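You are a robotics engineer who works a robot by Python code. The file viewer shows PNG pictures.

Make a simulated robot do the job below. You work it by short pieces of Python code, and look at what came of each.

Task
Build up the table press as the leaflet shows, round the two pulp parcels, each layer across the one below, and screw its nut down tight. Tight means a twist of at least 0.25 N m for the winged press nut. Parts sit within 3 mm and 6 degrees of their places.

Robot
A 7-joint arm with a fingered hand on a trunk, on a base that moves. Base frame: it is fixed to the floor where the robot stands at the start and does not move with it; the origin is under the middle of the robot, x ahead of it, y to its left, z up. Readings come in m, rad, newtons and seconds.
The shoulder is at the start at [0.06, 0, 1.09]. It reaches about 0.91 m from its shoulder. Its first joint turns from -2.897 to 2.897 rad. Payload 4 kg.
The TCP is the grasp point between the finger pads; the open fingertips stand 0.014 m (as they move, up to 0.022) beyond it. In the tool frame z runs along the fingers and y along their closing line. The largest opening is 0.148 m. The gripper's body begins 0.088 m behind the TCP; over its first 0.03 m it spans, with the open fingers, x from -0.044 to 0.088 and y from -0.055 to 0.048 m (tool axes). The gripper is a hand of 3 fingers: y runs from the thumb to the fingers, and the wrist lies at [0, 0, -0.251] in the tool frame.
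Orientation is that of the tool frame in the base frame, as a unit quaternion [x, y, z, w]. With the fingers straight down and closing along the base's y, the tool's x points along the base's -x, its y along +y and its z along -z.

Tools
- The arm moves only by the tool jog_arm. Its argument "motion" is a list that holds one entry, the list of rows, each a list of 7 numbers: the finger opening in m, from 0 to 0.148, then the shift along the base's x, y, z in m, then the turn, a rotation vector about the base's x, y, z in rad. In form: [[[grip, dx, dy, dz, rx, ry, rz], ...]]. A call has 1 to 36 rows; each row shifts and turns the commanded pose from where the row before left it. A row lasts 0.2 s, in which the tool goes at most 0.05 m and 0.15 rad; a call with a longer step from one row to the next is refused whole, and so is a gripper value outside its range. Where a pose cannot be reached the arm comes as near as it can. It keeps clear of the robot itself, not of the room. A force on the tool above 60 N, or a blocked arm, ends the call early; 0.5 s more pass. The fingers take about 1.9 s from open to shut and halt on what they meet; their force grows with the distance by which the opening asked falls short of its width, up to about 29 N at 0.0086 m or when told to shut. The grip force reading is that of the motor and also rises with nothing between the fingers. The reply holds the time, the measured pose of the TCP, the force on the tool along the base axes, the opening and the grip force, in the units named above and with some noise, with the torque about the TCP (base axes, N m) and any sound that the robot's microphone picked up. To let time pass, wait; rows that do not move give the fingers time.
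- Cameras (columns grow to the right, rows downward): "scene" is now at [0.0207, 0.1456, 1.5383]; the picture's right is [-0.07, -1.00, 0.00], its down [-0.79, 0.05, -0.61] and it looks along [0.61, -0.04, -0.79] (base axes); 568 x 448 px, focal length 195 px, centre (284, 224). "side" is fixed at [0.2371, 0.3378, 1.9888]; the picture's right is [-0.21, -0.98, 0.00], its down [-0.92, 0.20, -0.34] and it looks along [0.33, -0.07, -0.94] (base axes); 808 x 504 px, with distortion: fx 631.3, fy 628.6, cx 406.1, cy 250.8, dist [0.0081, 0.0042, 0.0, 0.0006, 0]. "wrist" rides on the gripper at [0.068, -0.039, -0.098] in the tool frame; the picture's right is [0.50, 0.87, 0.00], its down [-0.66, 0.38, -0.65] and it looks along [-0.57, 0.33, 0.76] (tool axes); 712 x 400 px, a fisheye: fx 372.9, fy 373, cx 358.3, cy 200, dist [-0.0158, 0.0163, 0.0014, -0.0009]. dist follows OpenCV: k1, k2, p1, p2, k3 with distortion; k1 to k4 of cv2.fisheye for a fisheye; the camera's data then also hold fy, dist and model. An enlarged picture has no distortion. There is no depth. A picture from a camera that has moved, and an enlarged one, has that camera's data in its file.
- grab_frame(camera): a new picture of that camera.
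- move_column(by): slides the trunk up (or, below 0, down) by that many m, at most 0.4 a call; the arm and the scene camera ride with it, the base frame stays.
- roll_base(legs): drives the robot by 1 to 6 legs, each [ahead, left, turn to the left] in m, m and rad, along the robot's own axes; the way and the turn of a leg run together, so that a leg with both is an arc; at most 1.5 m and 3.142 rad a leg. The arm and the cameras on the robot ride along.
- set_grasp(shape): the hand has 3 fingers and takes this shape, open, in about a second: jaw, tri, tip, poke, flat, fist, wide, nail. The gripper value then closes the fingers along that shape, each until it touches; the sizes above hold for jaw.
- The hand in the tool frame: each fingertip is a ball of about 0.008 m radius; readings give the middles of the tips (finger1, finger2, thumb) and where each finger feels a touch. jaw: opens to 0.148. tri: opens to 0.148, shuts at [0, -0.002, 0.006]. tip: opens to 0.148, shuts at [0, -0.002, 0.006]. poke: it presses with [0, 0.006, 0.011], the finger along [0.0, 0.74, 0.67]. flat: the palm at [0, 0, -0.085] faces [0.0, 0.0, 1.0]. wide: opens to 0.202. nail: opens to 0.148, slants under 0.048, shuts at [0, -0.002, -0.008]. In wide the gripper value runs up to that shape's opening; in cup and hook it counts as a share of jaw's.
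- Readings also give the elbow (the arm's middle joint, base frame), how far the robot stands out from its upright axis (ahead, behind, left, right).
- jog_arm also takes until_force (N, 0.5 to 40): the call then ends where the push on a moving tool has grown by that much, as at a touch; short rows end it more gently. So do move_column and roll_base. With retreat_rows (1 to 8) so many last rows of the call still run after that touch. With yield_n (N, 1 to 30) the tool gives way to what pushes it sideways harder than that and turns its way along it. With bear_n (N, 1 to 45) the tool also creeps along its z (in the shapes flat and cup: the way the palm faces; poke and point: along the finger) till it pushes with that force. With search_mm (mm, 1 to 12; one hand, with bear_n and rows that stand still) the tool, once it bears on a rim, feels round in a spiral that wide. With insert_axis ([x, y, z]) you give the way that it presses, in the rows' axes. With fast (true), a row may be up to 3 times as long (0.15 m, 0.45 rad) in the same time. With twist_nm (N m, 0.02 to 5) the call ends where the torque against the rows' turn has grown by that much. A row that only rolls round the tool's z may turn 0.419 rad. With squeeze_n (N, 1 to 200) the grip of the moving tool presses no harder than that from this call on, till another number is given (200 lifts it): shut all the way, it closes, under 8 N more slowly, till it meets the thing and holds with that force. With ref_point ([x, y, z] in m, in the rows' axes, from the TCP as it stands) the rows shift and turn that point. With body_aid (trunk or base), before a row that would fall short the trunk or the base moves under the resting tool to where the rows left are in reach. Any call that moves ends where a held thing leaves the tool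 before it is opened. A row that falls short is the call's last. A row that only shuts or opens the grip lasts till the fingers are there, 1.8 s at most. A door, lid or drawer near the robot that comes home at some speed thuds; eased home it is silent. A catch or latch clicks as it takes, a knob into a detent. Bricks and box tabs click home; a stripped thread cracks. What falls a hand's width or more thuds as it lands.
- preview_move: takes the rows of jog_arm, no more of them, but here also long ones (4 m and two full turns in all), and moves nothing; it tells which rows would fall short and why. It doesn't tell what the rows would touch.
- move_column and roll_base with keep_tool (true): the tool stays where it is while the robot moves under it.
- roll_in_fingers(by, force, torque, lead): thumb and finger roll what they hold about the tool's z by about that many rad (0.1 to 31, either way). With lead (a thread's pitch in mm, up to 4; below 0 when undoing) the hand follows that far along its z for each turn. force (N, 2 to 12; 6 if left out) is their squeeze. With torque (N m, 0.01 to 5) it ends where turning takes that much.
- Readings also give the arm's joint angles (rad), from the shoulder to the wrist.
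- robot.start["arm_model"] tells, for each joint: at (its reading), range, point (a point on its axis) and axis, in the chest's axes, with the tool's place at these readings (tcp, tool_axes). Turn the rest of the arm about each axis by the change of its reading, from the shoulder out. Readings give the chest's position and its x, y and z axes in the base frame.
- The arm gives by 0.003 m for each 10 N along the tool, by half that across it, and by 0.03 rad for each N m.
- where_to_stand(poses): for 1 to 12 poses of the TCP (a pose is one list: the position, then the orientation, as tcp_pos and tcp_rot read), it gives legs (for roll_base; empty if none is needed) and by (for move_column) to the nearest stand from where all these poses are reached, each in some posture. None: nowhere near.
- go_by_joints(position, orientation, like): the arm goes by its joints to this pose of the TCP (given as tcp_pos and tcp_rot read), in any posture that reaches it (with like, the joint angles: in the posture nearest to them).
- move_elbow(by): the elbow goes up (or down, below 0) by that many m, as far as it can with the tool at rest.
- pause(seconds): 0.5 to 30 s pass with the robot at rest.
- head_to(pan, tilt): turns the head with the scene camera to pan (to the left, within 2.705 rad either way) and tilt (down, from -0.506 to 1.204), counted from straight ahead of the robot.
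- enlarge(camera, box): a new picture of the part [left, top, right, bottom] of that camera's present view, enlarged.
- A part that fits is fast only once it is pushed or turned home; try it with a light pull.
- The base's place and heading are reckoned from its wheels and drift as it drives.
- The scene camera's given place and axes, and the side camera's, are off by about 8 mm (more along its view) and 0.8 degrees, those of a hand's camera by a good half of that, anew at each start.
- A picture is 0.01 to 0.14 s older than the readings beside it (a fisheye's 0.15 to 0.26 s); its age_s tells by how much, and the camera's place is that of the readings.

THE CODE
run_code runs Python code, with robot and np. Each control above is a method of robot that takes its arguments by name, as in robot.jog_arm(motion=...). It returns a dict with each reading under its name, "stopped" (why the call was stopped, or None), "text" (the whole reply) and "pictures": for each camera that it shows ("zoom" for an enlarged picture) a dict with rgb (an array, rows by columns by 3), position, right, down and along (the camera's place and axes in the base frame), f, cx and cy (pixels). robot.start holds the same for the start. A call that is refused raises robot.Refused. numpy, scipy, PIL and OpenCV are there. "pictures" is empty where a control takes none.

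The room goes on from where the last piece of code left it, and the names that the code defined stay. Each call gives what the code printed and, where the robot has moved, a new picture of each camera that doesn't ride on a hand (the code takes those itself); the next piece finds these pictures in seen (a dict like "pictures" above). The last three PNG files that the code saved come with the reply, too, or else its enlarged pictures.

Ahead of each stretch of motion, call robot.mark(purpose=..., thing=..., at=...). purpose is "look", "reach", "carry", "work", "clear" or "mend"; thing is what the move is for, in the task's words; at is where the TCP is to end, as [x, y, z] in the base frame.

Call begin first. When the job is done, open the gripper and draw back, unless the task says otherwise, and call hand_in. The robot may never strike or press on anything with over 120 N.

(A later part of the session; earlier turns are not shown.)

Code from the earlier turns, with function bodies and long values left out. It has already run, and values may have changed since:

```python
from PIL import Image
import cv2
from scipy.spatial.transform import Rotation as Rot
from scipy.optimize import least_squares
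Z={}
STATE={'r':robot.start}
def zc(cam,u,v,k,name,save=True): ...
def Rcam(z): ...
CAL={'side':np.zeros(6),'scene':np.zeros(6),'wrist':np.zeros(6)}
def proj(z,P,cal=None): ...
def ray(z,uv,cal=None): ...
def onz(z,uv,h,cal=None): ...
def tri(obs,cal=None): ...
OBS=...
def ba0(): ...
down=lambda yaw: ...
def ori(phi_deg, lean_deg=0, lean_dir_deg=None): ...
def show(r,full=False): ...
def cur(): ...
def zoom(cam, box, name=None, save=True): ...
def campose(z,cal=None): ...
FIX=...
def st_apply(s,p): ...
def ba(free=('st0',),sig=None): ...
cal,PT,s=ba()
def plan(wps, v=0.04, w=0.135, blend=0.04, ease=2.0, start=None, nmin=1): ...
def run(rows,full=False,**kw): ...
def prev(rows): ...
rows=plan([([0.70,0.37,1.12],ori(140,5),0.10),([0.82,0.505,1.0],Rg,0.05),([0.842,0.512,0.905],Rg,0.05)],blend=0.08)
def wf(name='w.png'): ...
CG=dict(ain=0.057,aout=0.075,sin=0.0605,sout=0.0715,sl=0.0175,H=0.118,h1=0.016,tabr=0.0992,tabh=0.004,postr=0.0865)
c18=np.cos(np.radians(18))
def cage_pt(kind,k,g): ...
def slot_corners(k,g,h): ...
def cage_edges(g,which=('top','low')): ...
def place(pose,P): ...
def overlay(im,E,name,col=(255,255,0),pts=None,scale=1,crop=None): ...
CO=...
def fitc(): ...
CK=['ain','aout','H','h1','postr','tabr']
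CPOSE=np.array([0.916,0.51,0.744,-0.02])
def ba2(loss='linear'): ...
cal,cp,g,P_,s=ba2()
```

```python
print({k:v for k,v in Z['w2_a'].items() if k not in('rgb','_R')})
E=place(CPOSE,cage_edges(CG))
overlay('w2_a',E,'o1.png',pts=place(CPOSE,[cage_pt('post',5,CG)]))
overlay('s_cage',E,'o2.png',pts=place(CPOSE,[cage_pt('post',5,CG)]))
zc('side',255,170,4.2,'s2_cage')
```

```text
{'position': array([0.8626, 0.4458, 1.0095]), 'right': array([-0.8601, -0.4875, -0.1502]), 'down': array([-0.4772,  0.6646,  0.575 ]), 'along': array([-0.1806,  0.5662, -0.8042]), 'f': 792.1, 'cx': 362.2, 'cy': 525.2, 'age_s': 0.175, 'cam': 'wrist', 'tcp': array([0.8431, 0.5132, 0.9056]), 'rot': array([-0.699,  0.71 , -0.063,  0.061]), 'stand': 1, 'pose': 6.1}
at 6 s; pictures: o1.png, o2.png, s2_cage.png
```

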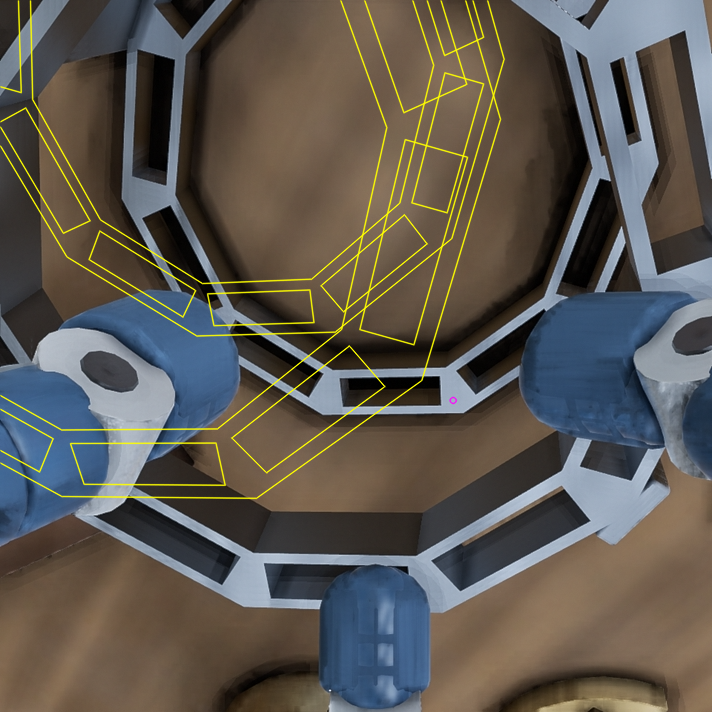

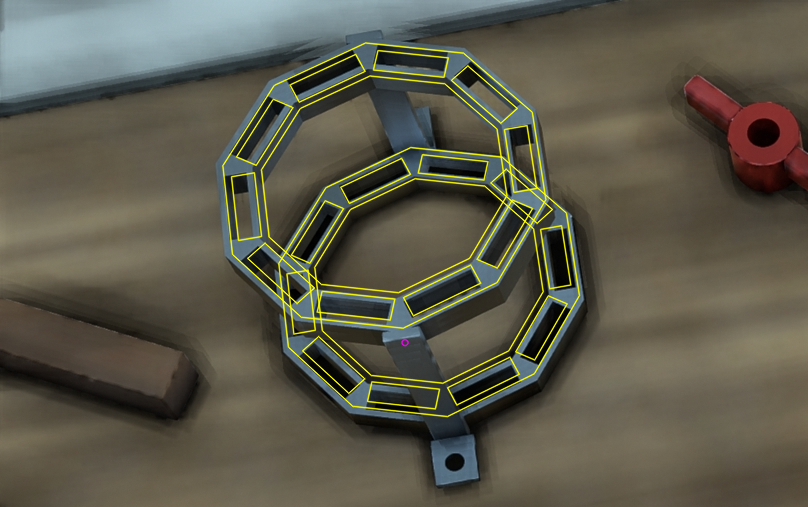

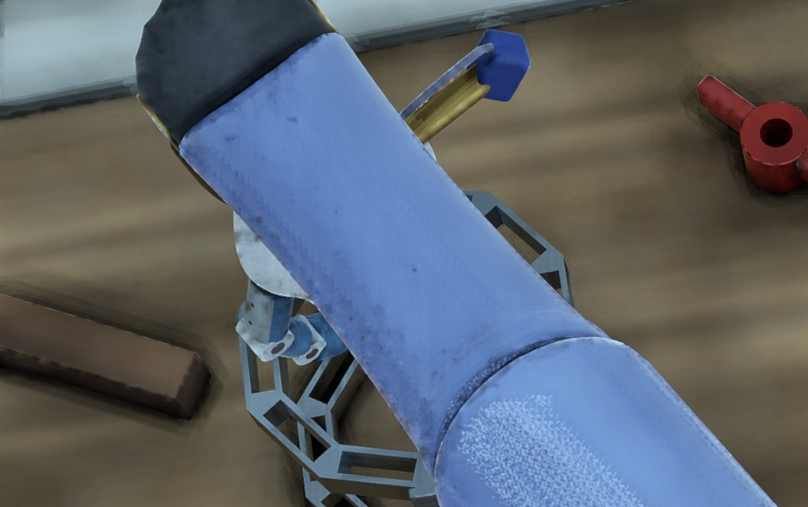

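```python
a=robot.start['pictures']['side']['rgb'].astype(float); b=robot.grab_frame(camera='side')['pictures']['side']['rgb'].astype(float)
Image.fromarray(np.dstack([a.mean(2),b.mean(2),b.mean(2)]).astype(np.uint8)).save('diff.png')
zc('side',255,215,4.2,'s2_cage2'); zc('scene',240,225,6,'c2_cage')
```

```text
at 6 s; pictures: diff.png, s2_cage2.png, c2_cage.png
```

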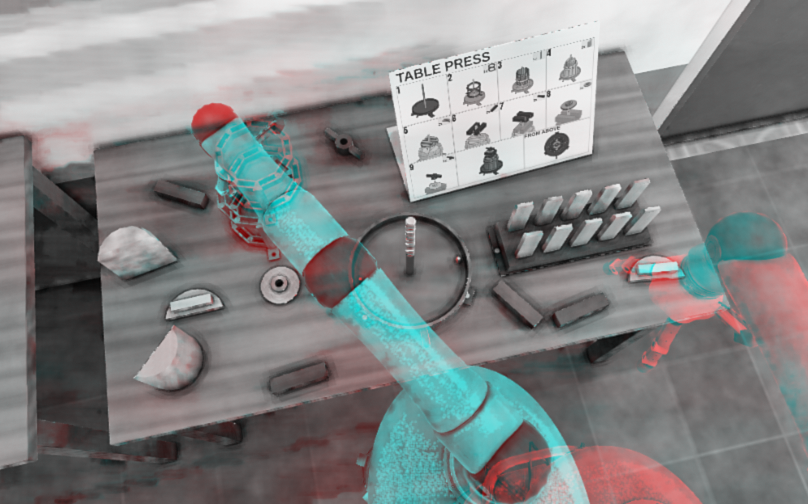

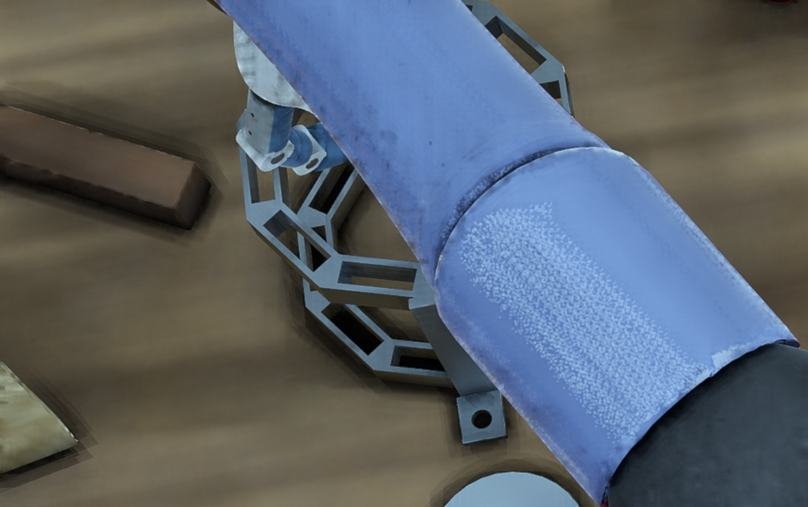

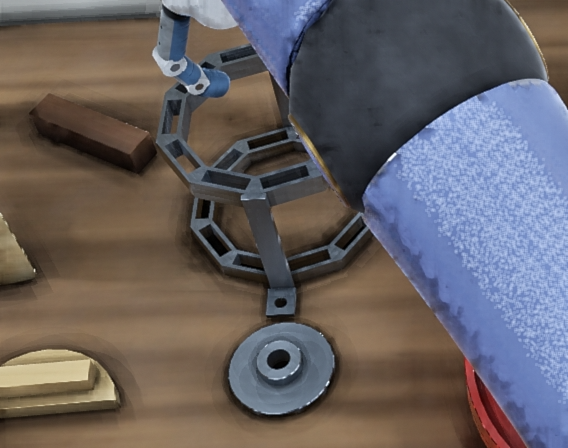

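```python
CO+= [('s2_cage2','tab',5,(482,419)),('s2_cage2','to',3,(246,218)),('s2_cage2','to',4,(322,289)),
('c2_cage','tab',5,(280,302)),('c2_cage','post',5,(254,198)),('c2_cage','to',4,(190,183)),('c2_cage','to',3,(157,143))]
OBS['plate']+=[('c2_cage',(279,358))]
CPOSES={'A':np.array([0.916,0.51,0.744,-0.02]),'B':np.array([0.84,0.52,0.744,-0.02])}
IMPOSE={'w2_a':'B','w2_b':'B','s2_cage2':'B','c2_cage':'B','s_cage':'A','c1_cage':'A','w1_cage':'A'}
def ba2(loss='linear'):
    names=list(OBS); P0=np.array([PT[n] if n in PT else tri(OBS[n])[0] for n in names]); pk=list(CPOSES); npk=4*len(pk)
    def un(x):
        cal=dict(CAL); cal.update({'side':x[0:6],'scene':x[6:12],'wrist':x[12:18],'st0':x[18:21]})
        g=dict(CG); g.update(zip(CK,x[21:27]))
        return cal,dict(zip(pk,x[27:27+npk].reshape(-1,4))),g,x[27+npk:].reshape(-1,3)
    ims=sorted({im for n in names for im,_ in OBS[n]})
    idx={im:[(i,uv) for i,n in enumerate(names) for m,uv in OBS[n] if m==im] for im in ims}
    def res(x):
        cal,cp,g,P=un(x); o=[]
        for im in sorted({c[0] for c in CO}):
            cc=[c for c in CO if c[0]==im]
            o+=list(((proj(im,place(cp[IMPOSE[im]],np.array([cage_pt(c[1],c[2],g) for c in cc])),cal)-np.array([c[3] for c in cc]))/1.3).ravel())
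        for im in ims:
            ii=[i for i,_ in idx[im]]; uv=np.array([u for _,u in idx[im]],float)
            o+=list(((proj(im,P[ii],cal)-uv)/1.2).ravel())
        for im,uv,p,st in FIX: o+=list((proj(im,st_apply(cal['st%d'%st],p),cal)-uv)/6)
        for c,s in (('side',1.2),('scene',1),('wrist',.55)):
            o+=list(cal[c][:3]/(0.009*s))+list(cal[c][3:]/(np.array([.005,.005,.01])*s))
        o+=list(cal['st0']/np.array([.006,.006,.01]))
        D=dict(zip(names,P))
        for a,b in (('pinL','pinR'),('scrL','scrR'),('F1','F5'),('F1','F3'),('F1','B1'),('p1a','p2a'),('p2a','p2b'),('b1a','b1b')): o.append((D[a][2]-D[b][2])/0.0005)
        o+=list(((D['pinL']+D['pinR'])/2-D['sp_top'])[:2]/0.0003)
        o.append((np.linalg.norm(D['pinL']-D['pinR'])/2-g['tabr'])/0.0003)
        o.append((cp['A'][2]-cp['B'][2])/0.0001)
        return np.array(o)
    x0=np.r_[CAL['side'],CAL['scene'],CAL['wrist'],CAL['st0'],[CG[k] for k in CK],np.concatenate([CPOSES[k] for k in pk]),P0.ravel()]
    s=least_squares(res,x0,loss=loss,x_scale=0.001,max_nfev=40)
    cal,cp,g,P=un(s.x); return cal,cp,g,dict(zip(names,P)),s
cal,cp,g,P_,s=ba2(); print(cal,cp,{k:round(float(v),4) for k,v in g.items()},s.cost)
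for c in CO: print(c[:3],(proj(c[0],place(cp[IMPOSE[c[0]]],cage_pt(c[1],c[2],g)),cal)-c[3]).round(1),end='; ')
print(); print(P_)
C=np.linalg.inv(s.jac.T@s.jac); sd=np.sqrt(np.diag(C)); print(sd[:38])
```

```text
{'side': array([ 0.0129,  0.0013,  0.0197, -0.0159, -0.0007, -0.0075]), 'scene': array([-0.0041,  0.0087,  0.0253, -0.0128, -0.0053,  0.0128]), 'wrist': array([-0.0008, -0.0104,  0.0106,  0.0029,  0.0083,  0.0116]), 'st0': array([-0.0037,  0.0006,  0.0041]), 'st1': array([0., 0., 0.])} {'A': array([ 0.9422,  0.5175,  0.732 , -0.0433]), 'B': array([ 0.8583,  0.524 ,  0.732 , -0.0328])} {'ain': 0.0621, 'aout': 0.0794, 'sin': 0.0605, 'sout': 0.0715, 'sl': 0.0175, 'H': 0.122, 'h1': 0.0142, 'tabr': 0.0998, 'tabh': 0.004, 'postr': 0.0863} 216.52320849751172
('w2_a', 'to', 4) [-0.2 -1.3]; ('w2_a', 'to', 3) [ 1.5 -1.4]; ('w2_a', 'ti', 4) [-0.1 -0.2]; ('w2_a', 'ti', 3) [ 0.7 -0.2]; ('w2_a', 'ti', 5) [-0.5  1.4]; ('w2_a', 'lo', 4) [0.3 0.2]; ('w2_a', 'lo', 3) [1.8 0.1]; ('w2_a', 'lo', 1) [ 1.3 -1.3]; ('w2_a', 'li', 4) [-0.9  1.2]; ('w2_a', 'li', 3) [-0.8  1.9]; ('w2_a', 'li', 2) [2.  0.9]; ('w2_a', 'li', 1) [ 0.2 -1.7]; ('w2_a', 'li', 5) [-2.6  2. ]; ('w2_a', 'li', 6) [-0.3 -1.3]; ('s_cage', 'to', 2) [-1.1 -1. ]; ('s_cage', 'to', 3) [0.6 0.8]; ('s_cage', 'to', 4) [-1.9  1.2]; ('s_cage', 'to', 6) [ 0.6 -1.7]; ('s_cage', 'to', 7) [ 1.2 -2.4]; ('s_cage', 'to', 8) [ 0.1 -0.8]; ('s_cage', 'to', 9) [ 1.5 -0.2]; ('s_cage', 'to', 1) [ 1.1 -0.6]; ('s_cage', 'tab', 5) [ 0.4 -0.6]; ('s_cage', 'post', 5) [-2.8  0.3]; ('s_cage', 'post', 0) [ 0.7 -0.8]; ('c1_cage', 'tab', 5) [0.2 1.9]; ('c1_cage', 'post', 5) [-1.9  4.6]; ('c1_cage', 'post', 0) [-0.9  0. ]; ('c1_cage', 'to', 2) [1.1 1. ]; ('c1_cage', 'to', 3) [-1.4  2.9]; ('c1_cage', 'to', 8) [-2.  -2.2]; ('c1_cage', 'to', 9) [1.5 0.1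]; ('w1_cage', 'to', 2) [ 1.5 -3.5]; ('w1_cage', 'to', 1) [-2.  -1.4]; ('w1_cage', 'to', 9) [-0.9  2.3]; ('w1_cage', 'to', 4) [ 0.5 -0.4]; ('s2_cage2', 'tab', 5) [1.3 2.8]; ('s2_cage2', 'to', 3) [0.6 4.9]; ('s2_cage2', 'to', 4) [-2.3  1.7]; ('c2_cage', 'tab', 5) [ 2.6 -6.1]; ('c2_cage', 'post', 5) [-0.2 -5.3]; ('c2_cage', 'to', 4) [-0.  -6.4]; ('c2_cage', 'to', 3) [-0.2 -6.2]; 
{'sp_top': array([0.6376, 0.2576, 1.0499]), 'pinL': array([0.6398, 0.3578, 0.8082]), 'pinR': array([0.6361, 0.1581, 0.8083]), 'scrL': array([0.5774, 0.3676, 0.7457]), 'scrR': array([0.5743, 0.1526, 0.7457]), 'rackscr': array([0.6547, 0.0657, 0.7457]), 'nut': array([0.9792, 0.3294, 0.7648]), 'plate': array([0.688 , 0.5245, 0.7545]), 'F1': array([0.6263, 0.0233, 0.8958]), 'F3': array([ 0.6239, -0.0941,  0.8953]), 'F5': array([ 0.6222, -0.2106,  0.8957]), 'B1': array([0.6858, 0.0219, 0.8959]), 'p1a': array([0.7673, 0.8334, 0.8769]), 'p2a': array([0.5278, 0.7848, 0.877 ]), 'p2b': array([0.606 , 0.7075, 0.8772]), 'b1a': array([0.6906, 0.6611, 0.7731]), 'b1b': array([0.6728, 0.7414, 0.773 ]), 'b2': array([ 0.5256, -0.1798,  0.7532])}
[0.0021 0.002  0.003  0.0025 0.0025 0.0032 0.0019 0.0024 0.0027 0.0018 0.0018 0.0022 0.0011 0.0021 0.0026 0.0011 0.0015 0.002  0.0009 0.001  0.0013
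 0.0004 0.0003 0.0012 0.0013 0.0005 0.0005 0.0013 0.0014 0.0028 0.0038 0.001  0.0011 0.0028 0.0037 0.0009 0.0007 0.0023]
at 6 s; pictures: none, as the robot has not moved
```

```python
for n in ('c1_cage','c1_tray','c2_cage'): print(n,{k:v for k,v in Z[n].items() if k in('position','right','down','along','f','cx','cy')})
print('old cal plate',proj('c2_cage',PT['plate']))
for n in OBS: print(n,[np.round(proj(im,P_[n],cal)-uv,1).tolist() for im,uv in OBS[n]])
zc('scene',250,203,6,'c2_same')
a=Z['c1_cage']['rgb'].mean(2); b=Z['c2_same']['rgb'].mean(2)
Image.fromarray(np.dstack([a,b,b]).astype(np.uint8)).save('diff.png')
```

```text
c1_cage {'position': array([0.2025, 0.3453, 1.5383]), 'right': array([-0.0715, -0.9974,  0.0002]), 'down': array([-0.7926,  0.0567, -0.6071]), 'along': array([ 0.6055, -0.0436, -0.7946]), 'f': 1172.3, 'cx': 488.1, 'cy': 350.1}
c1_tray {'position': array([0.2025, 0.3453, 1.5383]), 'right': array([-0.0715, -0.9974,  0.0002]), 'down': array([-0.7926,  0.0567, -0.6071]), 'along': array([ 0.6055, -0.0436, -0.7946]), 'f': 1172.3, 'cx': 193.9, 'cy': 109.9}
c2_cage {'position': array([0.202 , 0.3449, 1.5384]), 'right': array([-0.0714, -0.9974,  0.0002]), 'down': array([-0.7925,  0.0566, -0.6073]), 'along': array([ 0.6057, -0.0435, -0.7945]), 'f': 1172.3, 'cx': 548.2, 'cy': 218.0}
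old cal plate [278.7539 358.1675]
sp_top [[-0.8, -2.4], [-2.0, 3.1], [-0.8, 0.5], [-1.7, 0.4], [0.0, 0.1]]
pinL [[1.6, -0.8], [0.4, 1.5], [0.8, 2.9], [0.6, -0.1], [1.1, -1.1]]
pinR [[-0.4, 0.0], [-0.0, 1.5], [3.1, 1.7], [-0.1, -1.3], [-2.0, -2.2]]
scrL [[0.3, -0.5], [-0.3, 0.6], [-0.2, 0.2]]
scrR [[-1.0, -1.0], [-1.0, 1.3], [1.1, 0.4], [-0.1, -1.5], [-0.8, -1.6]]
rackscr [[-0.2, 0.1], [-0.5, 1.2], [0.7, -1.1]]
nut [[-0.4, 0.6], [2.9, 1.9], [-0.6, 0.3], [-0.0, 2.0]]
plate [[-0.4, -1.4], [-1.9, -0.7], [3.1, -0.1], [1.9, 0.2], [1.9, 0.9], [-0.9, 1.1]]
F1 [[-1.1, 0.7], [-0.7, -0.1], [-1.6, -0.7]]
F3 [[0.8, 0.9], [1.4, 0.5], [0.5, 2.2]]
F5 [[0.1, 0.0], [-0.2, -0.1]]
B1 [[-1.2, 1.4], [-0.2, -0.0], [-2.0, 0.4]]
p1a [[0.6, -0.5], [-1.2, 0.4]]
p2a [[1.1, -0.8], [-1.7, 0.2]]
p2b [[-1.4, 0.5], [2.1, 0.3]]
b1a [[-0.5, -0.3], [0.7, 0.9]]
b1b [[0.9, -0.4], [-1.6, -0.0]]
b2 [[1.9, 0.4], [1.1, 1.7], [0.9, 1.0], [-1.0, -0.7]]
at 6 s; pictures: c2_same.png, diff.png
```

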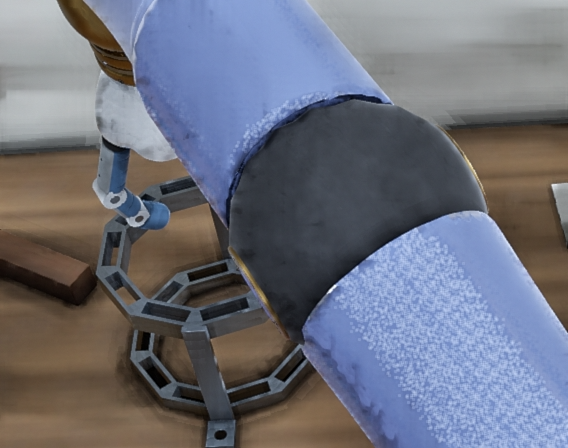

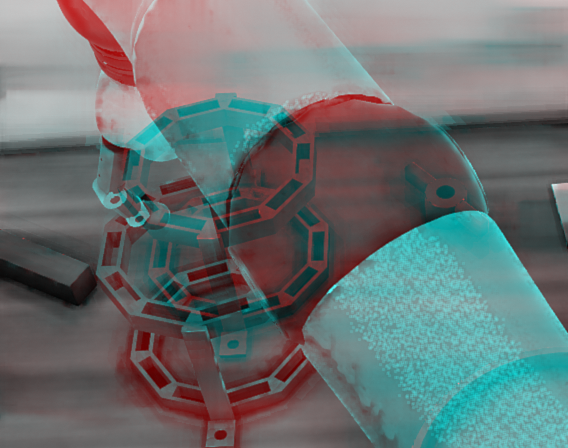

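```python
zc('wrist',356,130,2.4,'w3_a',False); zc('side',255,215,4.2,'s3_cage',False)
a=Z['w2_a']['rgb'].mean(2); b=Z['w3_a']['rgb'].mean(2)
Image.fromarray(np.dstack([a,b,b]).astype(np.uint8)).save('diff.png')
a=Z['s2_cage2']['rgb'].mean(2); b=Z['s3_cage']['rgb'].mean(2)
Image.fromarray(np.dstack([a,b,b]).astype(np.uint8)).save('diff2.png')
print(Z['w3_a']['position'],Z['w3_a']['age_s'])
```

```text
[0.8626 0.4458 1.0095] 0.175
at 6 s; pictures: diff.png, diff2.png
```

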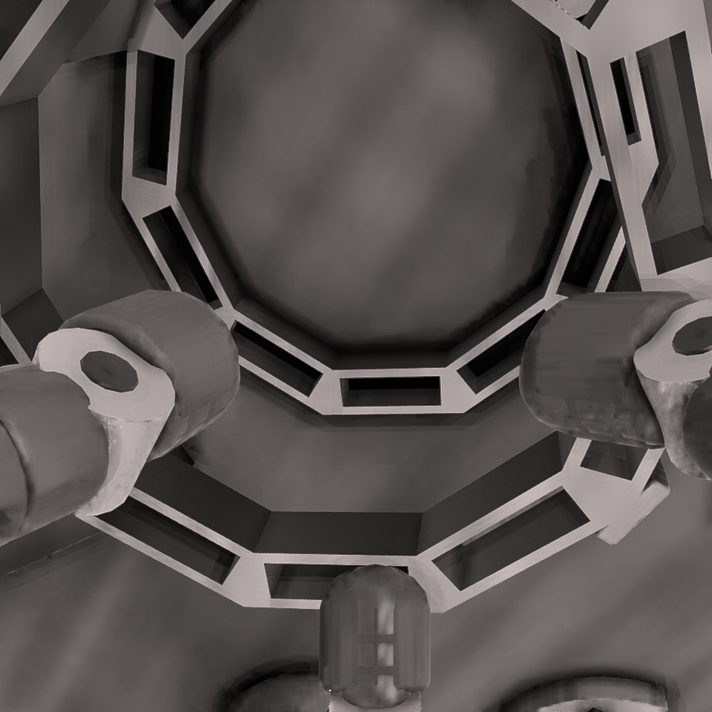

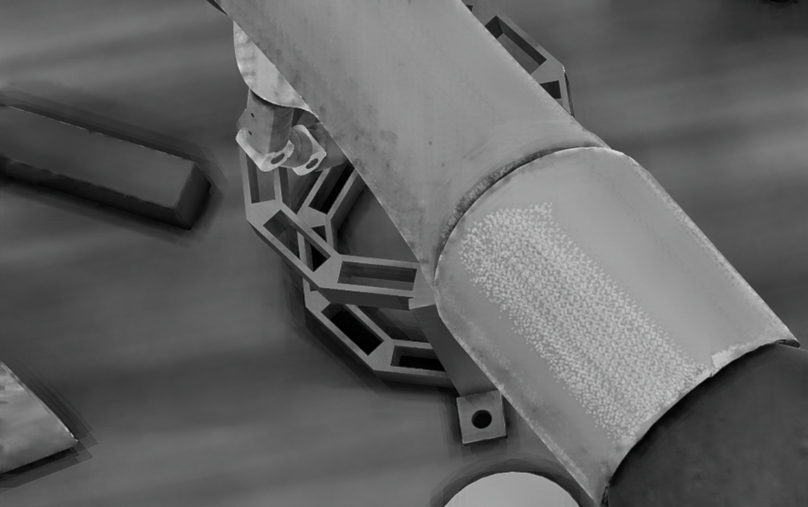

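```python
r=show(robot.pause(seconds=1.0))
zc('wrist',356,130,2.4,'w3_a'); zc('side',255,215,4.2,'s3_cage'); zc('scene',240,225,6,'c3_cage')
```

```text
t 7.1 stop None | tcp [0.8432 0.5132 0.9053] phi 179.11 zaxis [ 0.1746 -0.0042 -0.9846] | F [0.3, 0.3, 0.5] M [-0.03, -0.01, 0.02] gap 0.0492 gf 0.1
at 7 s; pictures: scene, side, w3_a.png, s3_cage.png, c3_cage.png
```

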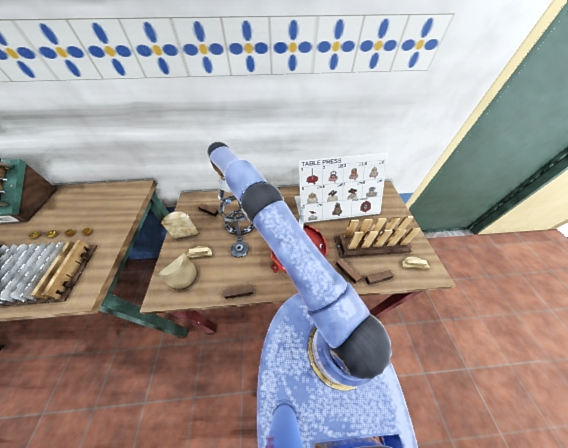

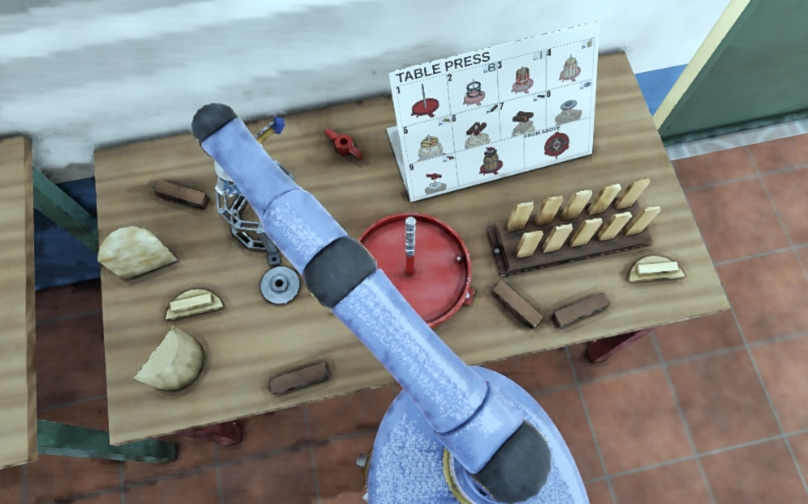

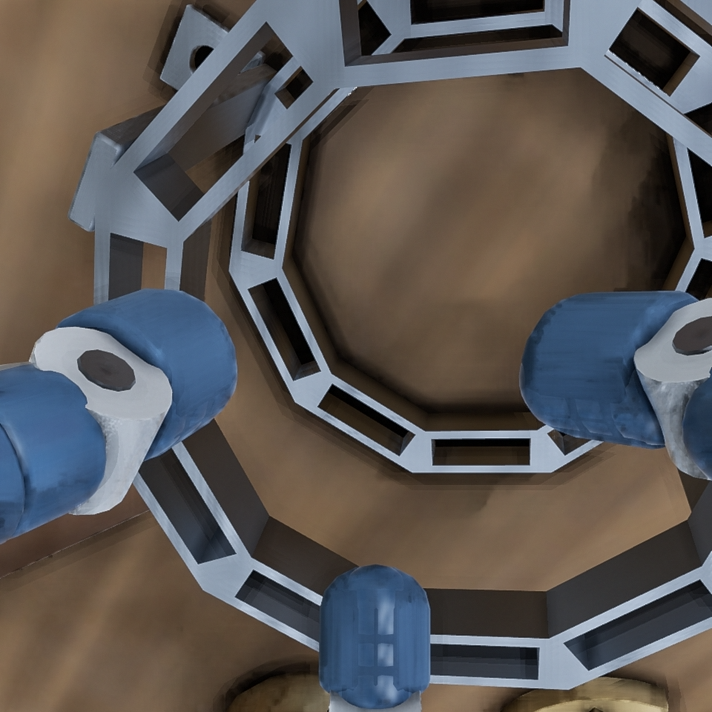

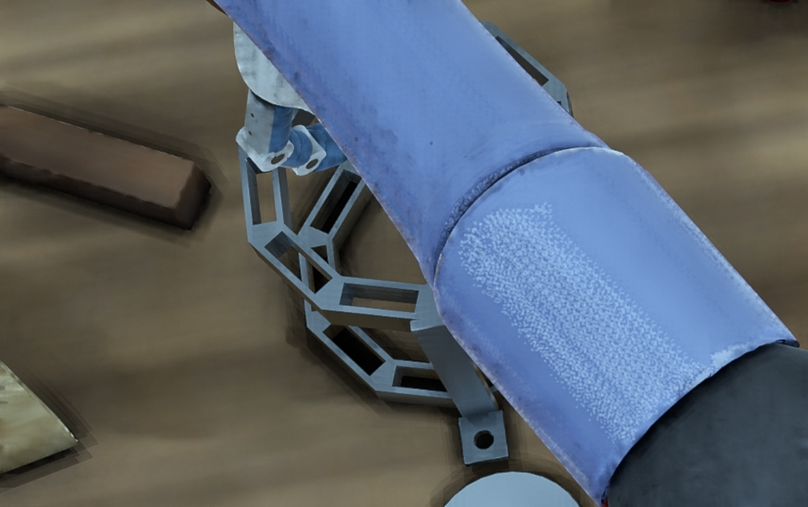

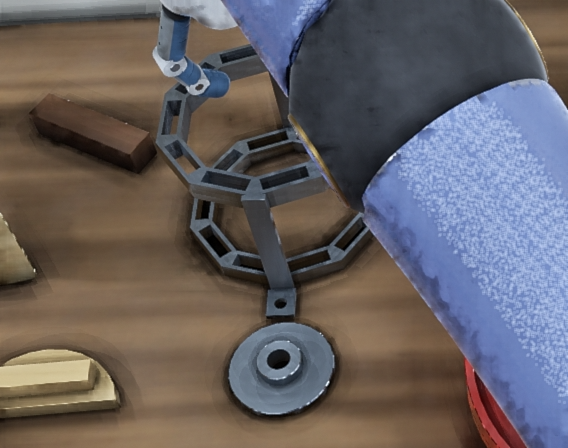

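```python
CO=[c for c in CO if c[0] not in ('w2_a','s2_cage2','c2_cage')]
CO+=[('w3_a','to',2,(203,590)),('w3_a','to',4,(570,689)),('w3_a','ti',0,(181,238)),('w3_a','ti',2,(252,559)),('w3_a','ti',4,(549,638)),('w3_a','ti',5,(701,567)),('w3_a','ti',9,(346,86)),('w3_a','ti',8,(581,68)),
('w3_a','lo',1,(229,273)),('w3_a','lo',2,(294,403)),('w3_a','lo',3,(412,472)),('w3_a','lo',4,(552,472)),('w3_a','li',1,(281,268)),('w3_a','li',2,(331,374)),('w3_a','li',3,(426,431)),('w3_a','li',4,(538,429)),
('s3_cage','tab',5,(484,439)),('s3_cage','to',3,(248,242)),('s3_cage','to',4,(325,312)),
('c3_cage','tab',5,(280,303)),('c3_cage','post',5,(254,199)),('c3_cage','to',4,(190,184)),('c3_cage','to',3,(157,144))]
IMPOSE.update({'w3_a':'B','s3_cage':'B','c3_cage':'B'})
cal,cp,g,P_,s=ba2(); print(cal,cp,{k:round(float(v),4) for k,v in g.items()},s.cost)
for c in CO: print(c[:3],(proj(c[0],place(cp[IMPOSE[c[0]]],cage_pt(c[1],c[2],g)),cal)-c[3]).round(1),end='; ')
print(); print(P_)
C=np.linalg.inv(s.jac.T@s.jac); sd=np.sqrt(np.diag(C)); print(sd[:38])
CAL.update(cal); CPOSES.update(cp); CG.update(g); PT.update(P_)
overlay('w3_a',place(CPOSES['B'],cage_edges(CG)),'o1.png')
for uv in [(432,440),(529,438),(530,465),(433,464)]: 
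    p=onz('w3_a',uv,CPOSES['B'][2]+CG['h1'])-CPOSES['B'][:3]; a=CPOSES['B'][3]+np.radians(126); print(p[0]*np.cos(a)+p[1]*np.sin(a),-p[0]*np.sin(a)+p[1]*np.cos(a))
```

```text
{'side': array([ 0.004 ,  0.0032,  0.0048, -0.0087, -0.003 ,  0.0062]), 'scene': array([-0.0077,  0.0055,  0.0086, -0.0025,  0.0004,  0.0129]), 'wrist': array([ 0.0037,  0.0028, -0.0028,  0.0004,  0.0025,  0.0027]), 'st0': array([0.0036, 0.0016, 0.0006]), 'st1': array([0., 0., 0.])} {'A': array([ 0.9157,  0.5087,  0.7462, -0.028 ]), 'B': array([ 0.8246,  0.5142,  0.7462, -0.0195])} {'ain': 0.06, 'aout': 0.0771, 'sin': 0.0605, 'sout': 0.0715, 'sl': 0.0175, 'H': 0.117, 'h1': 0.0118, 'tabr': 0.0984, 'tabh': 0.004, 'postr': 0.0829} 106.35232140591953
('s_cage', 'to', 2) [-1.1 -0.5]; ('s_cage', 'to', 3) [1.1 1.5]; ('s_cage', 'to', 4) [-1.2  2.1]; ('s_cage', 'to', 6) [ 0.8 -0.5]; ('s_cage', 'to', 7) [ 1.  -1.3]; ('s_cage', 'to', 8) [-0.4  0.1]; ('s_cage', 'to', 9) [0.7 0.4]; ('s_cage', 'to', 1) [ 0.6 -0.3]; ('s_cage', 'tab', 5) [-0.8 -0.5]; ('s_cage', 'post', 5) [-2.4 -0.4]; ('s_cage', 'post', 0) [0.2 1.1]; ('c1_cage', 'tab', 5) [-0.1 -0.5]; ('c1_cage', 'post', 5) [-0.4  1.9]; ('c1_cage', 'post', 0) [ 0.1 -0.7]; ('c1_cage', 'to', 2) [ 2.5 -1.1]; ('c1_cage', 'to', 3) [0.2 0.7]; ('c1_cage', 'to', 8) [-1.2 -3.2]; ('c1_cage', 'to', 9) [ 2.4 -1.1]; ('w1_cage', 'to', 2) [ 1.4 -2.7]; ('w1_cage', 'to', 1) [-1.7 -0.7]; ('w1_cage', 'to', 9) [0.4 2.8]; ('w1_cage', 'to', 4) [0.4 0.3]; ('w3_a', 'to', 2) [ 0.3 -1. ]; ('w3_a', 'to', 4) [-1.3  0.5]; ('w3_a', 'ti', 0) [4.8 2.2]; ('w3_a', 'ti', 2) [-0.  -2.4]; ('w3_a', 'ti', 4) [0.2 0.5]; ('w3_a', 'ti', 5) [ 1.7 -0.8]; ('w3_a', 'ti', 9) [-8.   1.5]; ('w3_a', 'ti', 8) [ 3.1 -1.2]; ('w3_a', 'lo', 1) [ 0.2 -2.7]; ('w3_a', 'lo', 2) [ 0.9 -1.1]; ('w3_a', 'lo', 3) [0.1 0.7]; ('w3_a',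 'lo', 4) [-1.  1.]; ('w3_a', 'li', 1) [ 1.3 -0. ]; ('w3_a', 'li', 2) [ 0.4 -0.2]; ('w3_a', 'li', 3) [-1.   0.7]; ('w3_a', 'li', 4) [-1.1  1.9]; ('s3_cage', 'tab', 5) [0.3 0.7]; ('s3_cage', 'to', 3) [1.4 0. ]; ('s3_cage', 'to', 4) [-2.2 -1.7]; ('c3_cage', 'tab', 5) [1.1 0.3]; ('c3_cage', 'post', 5) [0.  0.8]; ('c3_cage', 'to', 4) [-0.1  0.2]; ('c3_cage', 'to', 3) [-0.3 -0.3]; 
{'sp_top': array([0.6254, 0.2513, 1.0537]), 'pinL': array([0.6255, 0.3497, 0.8141]), 'pinR': array([0.6252, 0.1528, 0.8141]), 'scrL': array([0.5632, 0.3573, 0.754 ]), 'scrR': array([0.5634, 0.1459, 0.754 ]), 'rackscr': array([0.6432, 0.0621, 0.7552]), 'nut': array([0.9551, 0.3253, 0.7747]), 'plate': array([0.6681, 0.5123, 0.7642]), 'F1': array([0.6179, 0.0207, 0.9013]), 'F3': array([ 0.6174, -0.0951,  0.9008]), 'F5': array([ 0.6174, -0.2097,  0.9013]), 'B1': array([0.6761, 0.0202, 0.9014]), 'p1a': array([0.7452, 0.8175, 0.8781]), 'p2a': array([0.5114, 0.7679, 0.8782]), 'p2b': array([0.5892, 0.6928, 0.8784]), 'b1a': array([0.6716, 0.6472, 0.7768]), 'b1b': array([0.653 , 0.7258, 0.7767]), 'b2': array([ 0.5205, -0.1812,  0.7623])}
[0.002  0.0021 0.003  0.0025 0.0024 0.003  0.0019 0.0024 0.0027 0.0018 0.0018 0.0022 0.0011 0.002  0.0026 0.0011 0.0014 0.002  0.0009 0.001  0.0013
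 0.0003 0.0003 0.0012 0.0013 0.0005 0.0005 0.0011 0.0013 0.0027 0.0038 0.0008 0.001  0.0027 0.0033 0.0009 0.0007 0.0022]
0.06341434246212149 -0.017148643778384456
0.06282030116851214 0.016891429785377634
0.07378738169824736 0.017571778793203343
0.07337369845801615 -0.017166310529751424
at 7 s; pictures: o1.png
```

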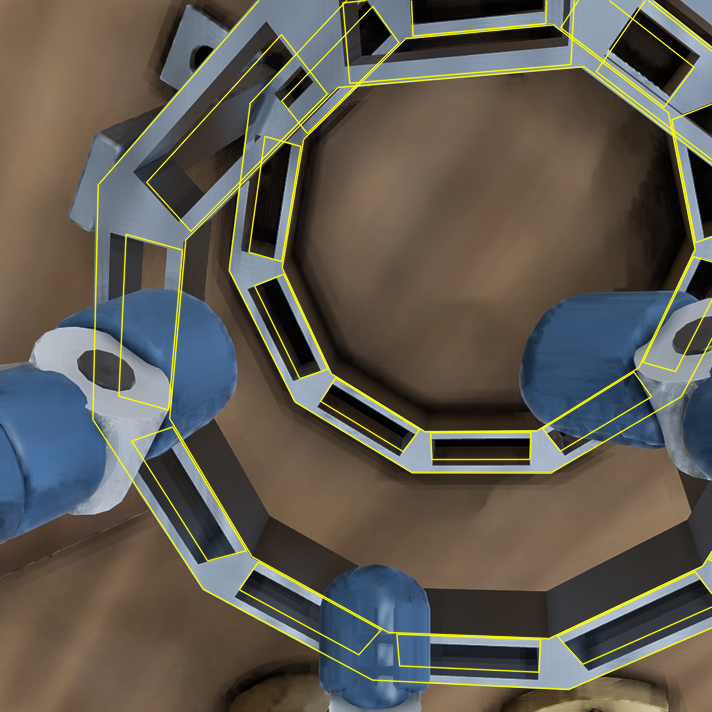

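```python
CG.update(sin=0.0632,sout=0.0737,sl=0.0172)
def fish_ray_tool(uv):
    K=np.array([[372.9,0,358.3],[0,373,200],[0,0,1]]); D=np.array([-0.0158,0.0163,0.0014,-0.0009])
    xy=cv2.fisheye.undistortPoints(np.array([[uv]],float),K,D)[0,0]
    R=WR@Rot.from_rotvec(CAL['wrist'][:3]).as_matrix(); return WT+WR@CAL['wrist'][3:], R@np.r_[xy,1]
z=Z['w_tray']; Rt=Rot.from_quat(z['rot']).as_matrix(); WR=Rt.T@Rcam(z); WT=Rt.T@(z['position']-z['tcp']); print(WR.T,WT)
def on_finger(uv,az,off):
    t,d=fish_ray_tool(uv); e=np.array([np.cos(az),np.sin(az),0]); n=np.array([-e[1],e[0],0]); 
    if n@t<0: n=-n
    p=t+d*(off-n@t)/(n@d); return np.round([p@e,p[2]],4)
for nm,th,f1 in (('open pip',(95,166),(638,172)),('open dip',(119,79),(612,86)),('.033 pip',(133,168),(592,174)),('.033 dip',(245,131),(506,117))):
    print(nm,on_finger(th,np.radians(-90),0.009),on_finger(f1,np.radians(30),0.009))
zc('wrist',356,250,1.3,'w3_wide')
```

```text
[[ 0.4997  0.8662  0.0016]
 [-0.6559  0.3796 -0.6525]
 [-0.5658  0.325   0.7578]] [ 0.0688 -0.0383 -0.0993]
open pip [ 0.0645 -0.0476] [ 0.0689 -0.0519]
open dip [ 0.0773 -0.0159] [ 0.0807 -0.0229]
.033 pip [ 0.0571 -0.0436] [ 0.0604 -0.0473]
.033 dip [ 0.0383 -0.0143] [ 0.0512 -0.0169]
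at 7 s; pictures: w3_wide.png
```

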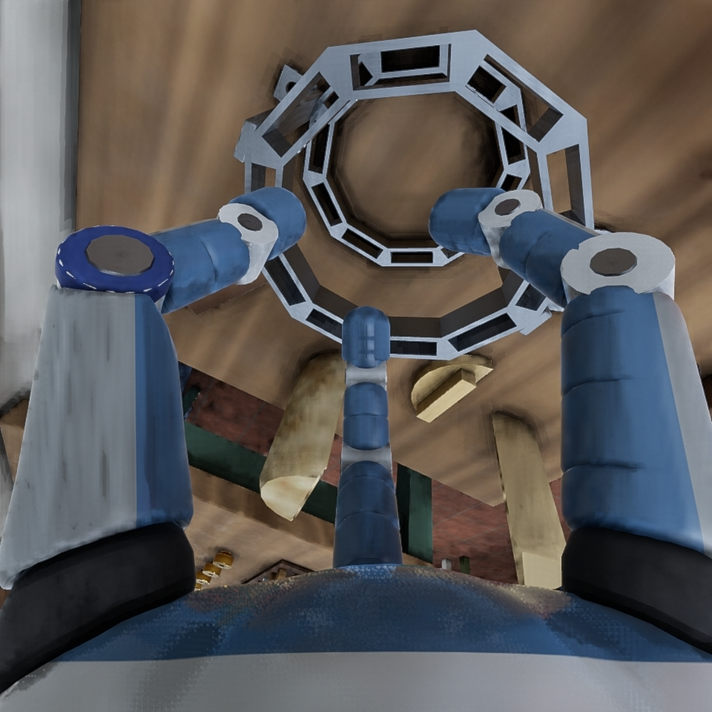

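```python
def sphere_outline(im,c,rad,n=60):
    R,t=campose(Z[im]); d=c-t; D=np.linalg.norm(d); d/=D; a=np.cross(d,[0.3,0.2,1]); a/=np.linalg.norm(a); b=np.cross(d,a)
    rr=rad*np.sqrt(1-(rad/D)**2); cc=c-d*rad*rad/D; th=np.linspace(0,2*np.pi,n)
    return cc+rr*(np.cos(th)[:,None]*a+np.sin(th)[:,None]*b)
def tips_world(r=None):
    r=r or STATE['r']; return np.array(r['tcp_pos'])+Rot.from_quat(r['tcp_rot']).apply(np.array(r['fingertips']))
print(STATE['r']['fingertips'])
zc('wrist',365,165,2.8,'w3_tips',False)
tw=tips_world()
overlay('w3_tips',[sphere_outline('w3_tips',c,rad) for c in tw for rad in (0.008,0.0095)],'o1.png',pts=tw,scale=1.5,crop=(0,150,712,650))
zc('scene',226,199,6,'c3_tip',False); overlay('c3_tip',[sphere_outline('c3_tip',c,rad) for c in tw for rad in (0.008,)],'o2.png',scale=3,crop=(170,130,420,310))
zc('side',232,190,6,'s3_tip',False); overlay('s3_tip',[sphere_outline('s3_tip',c,rad) for c in tw for rad in (0.008,)],'o3.png',scale=2,crop=(250,120,650,420))
```

```text
[[0.0273, 0.0169, 0.0056], [-0.0283, 0.017, 0.0056], [-0.0007, -0.0332, 0.0057]]
at 7 s; pictures: o1.png, o2.png, o3.png
```

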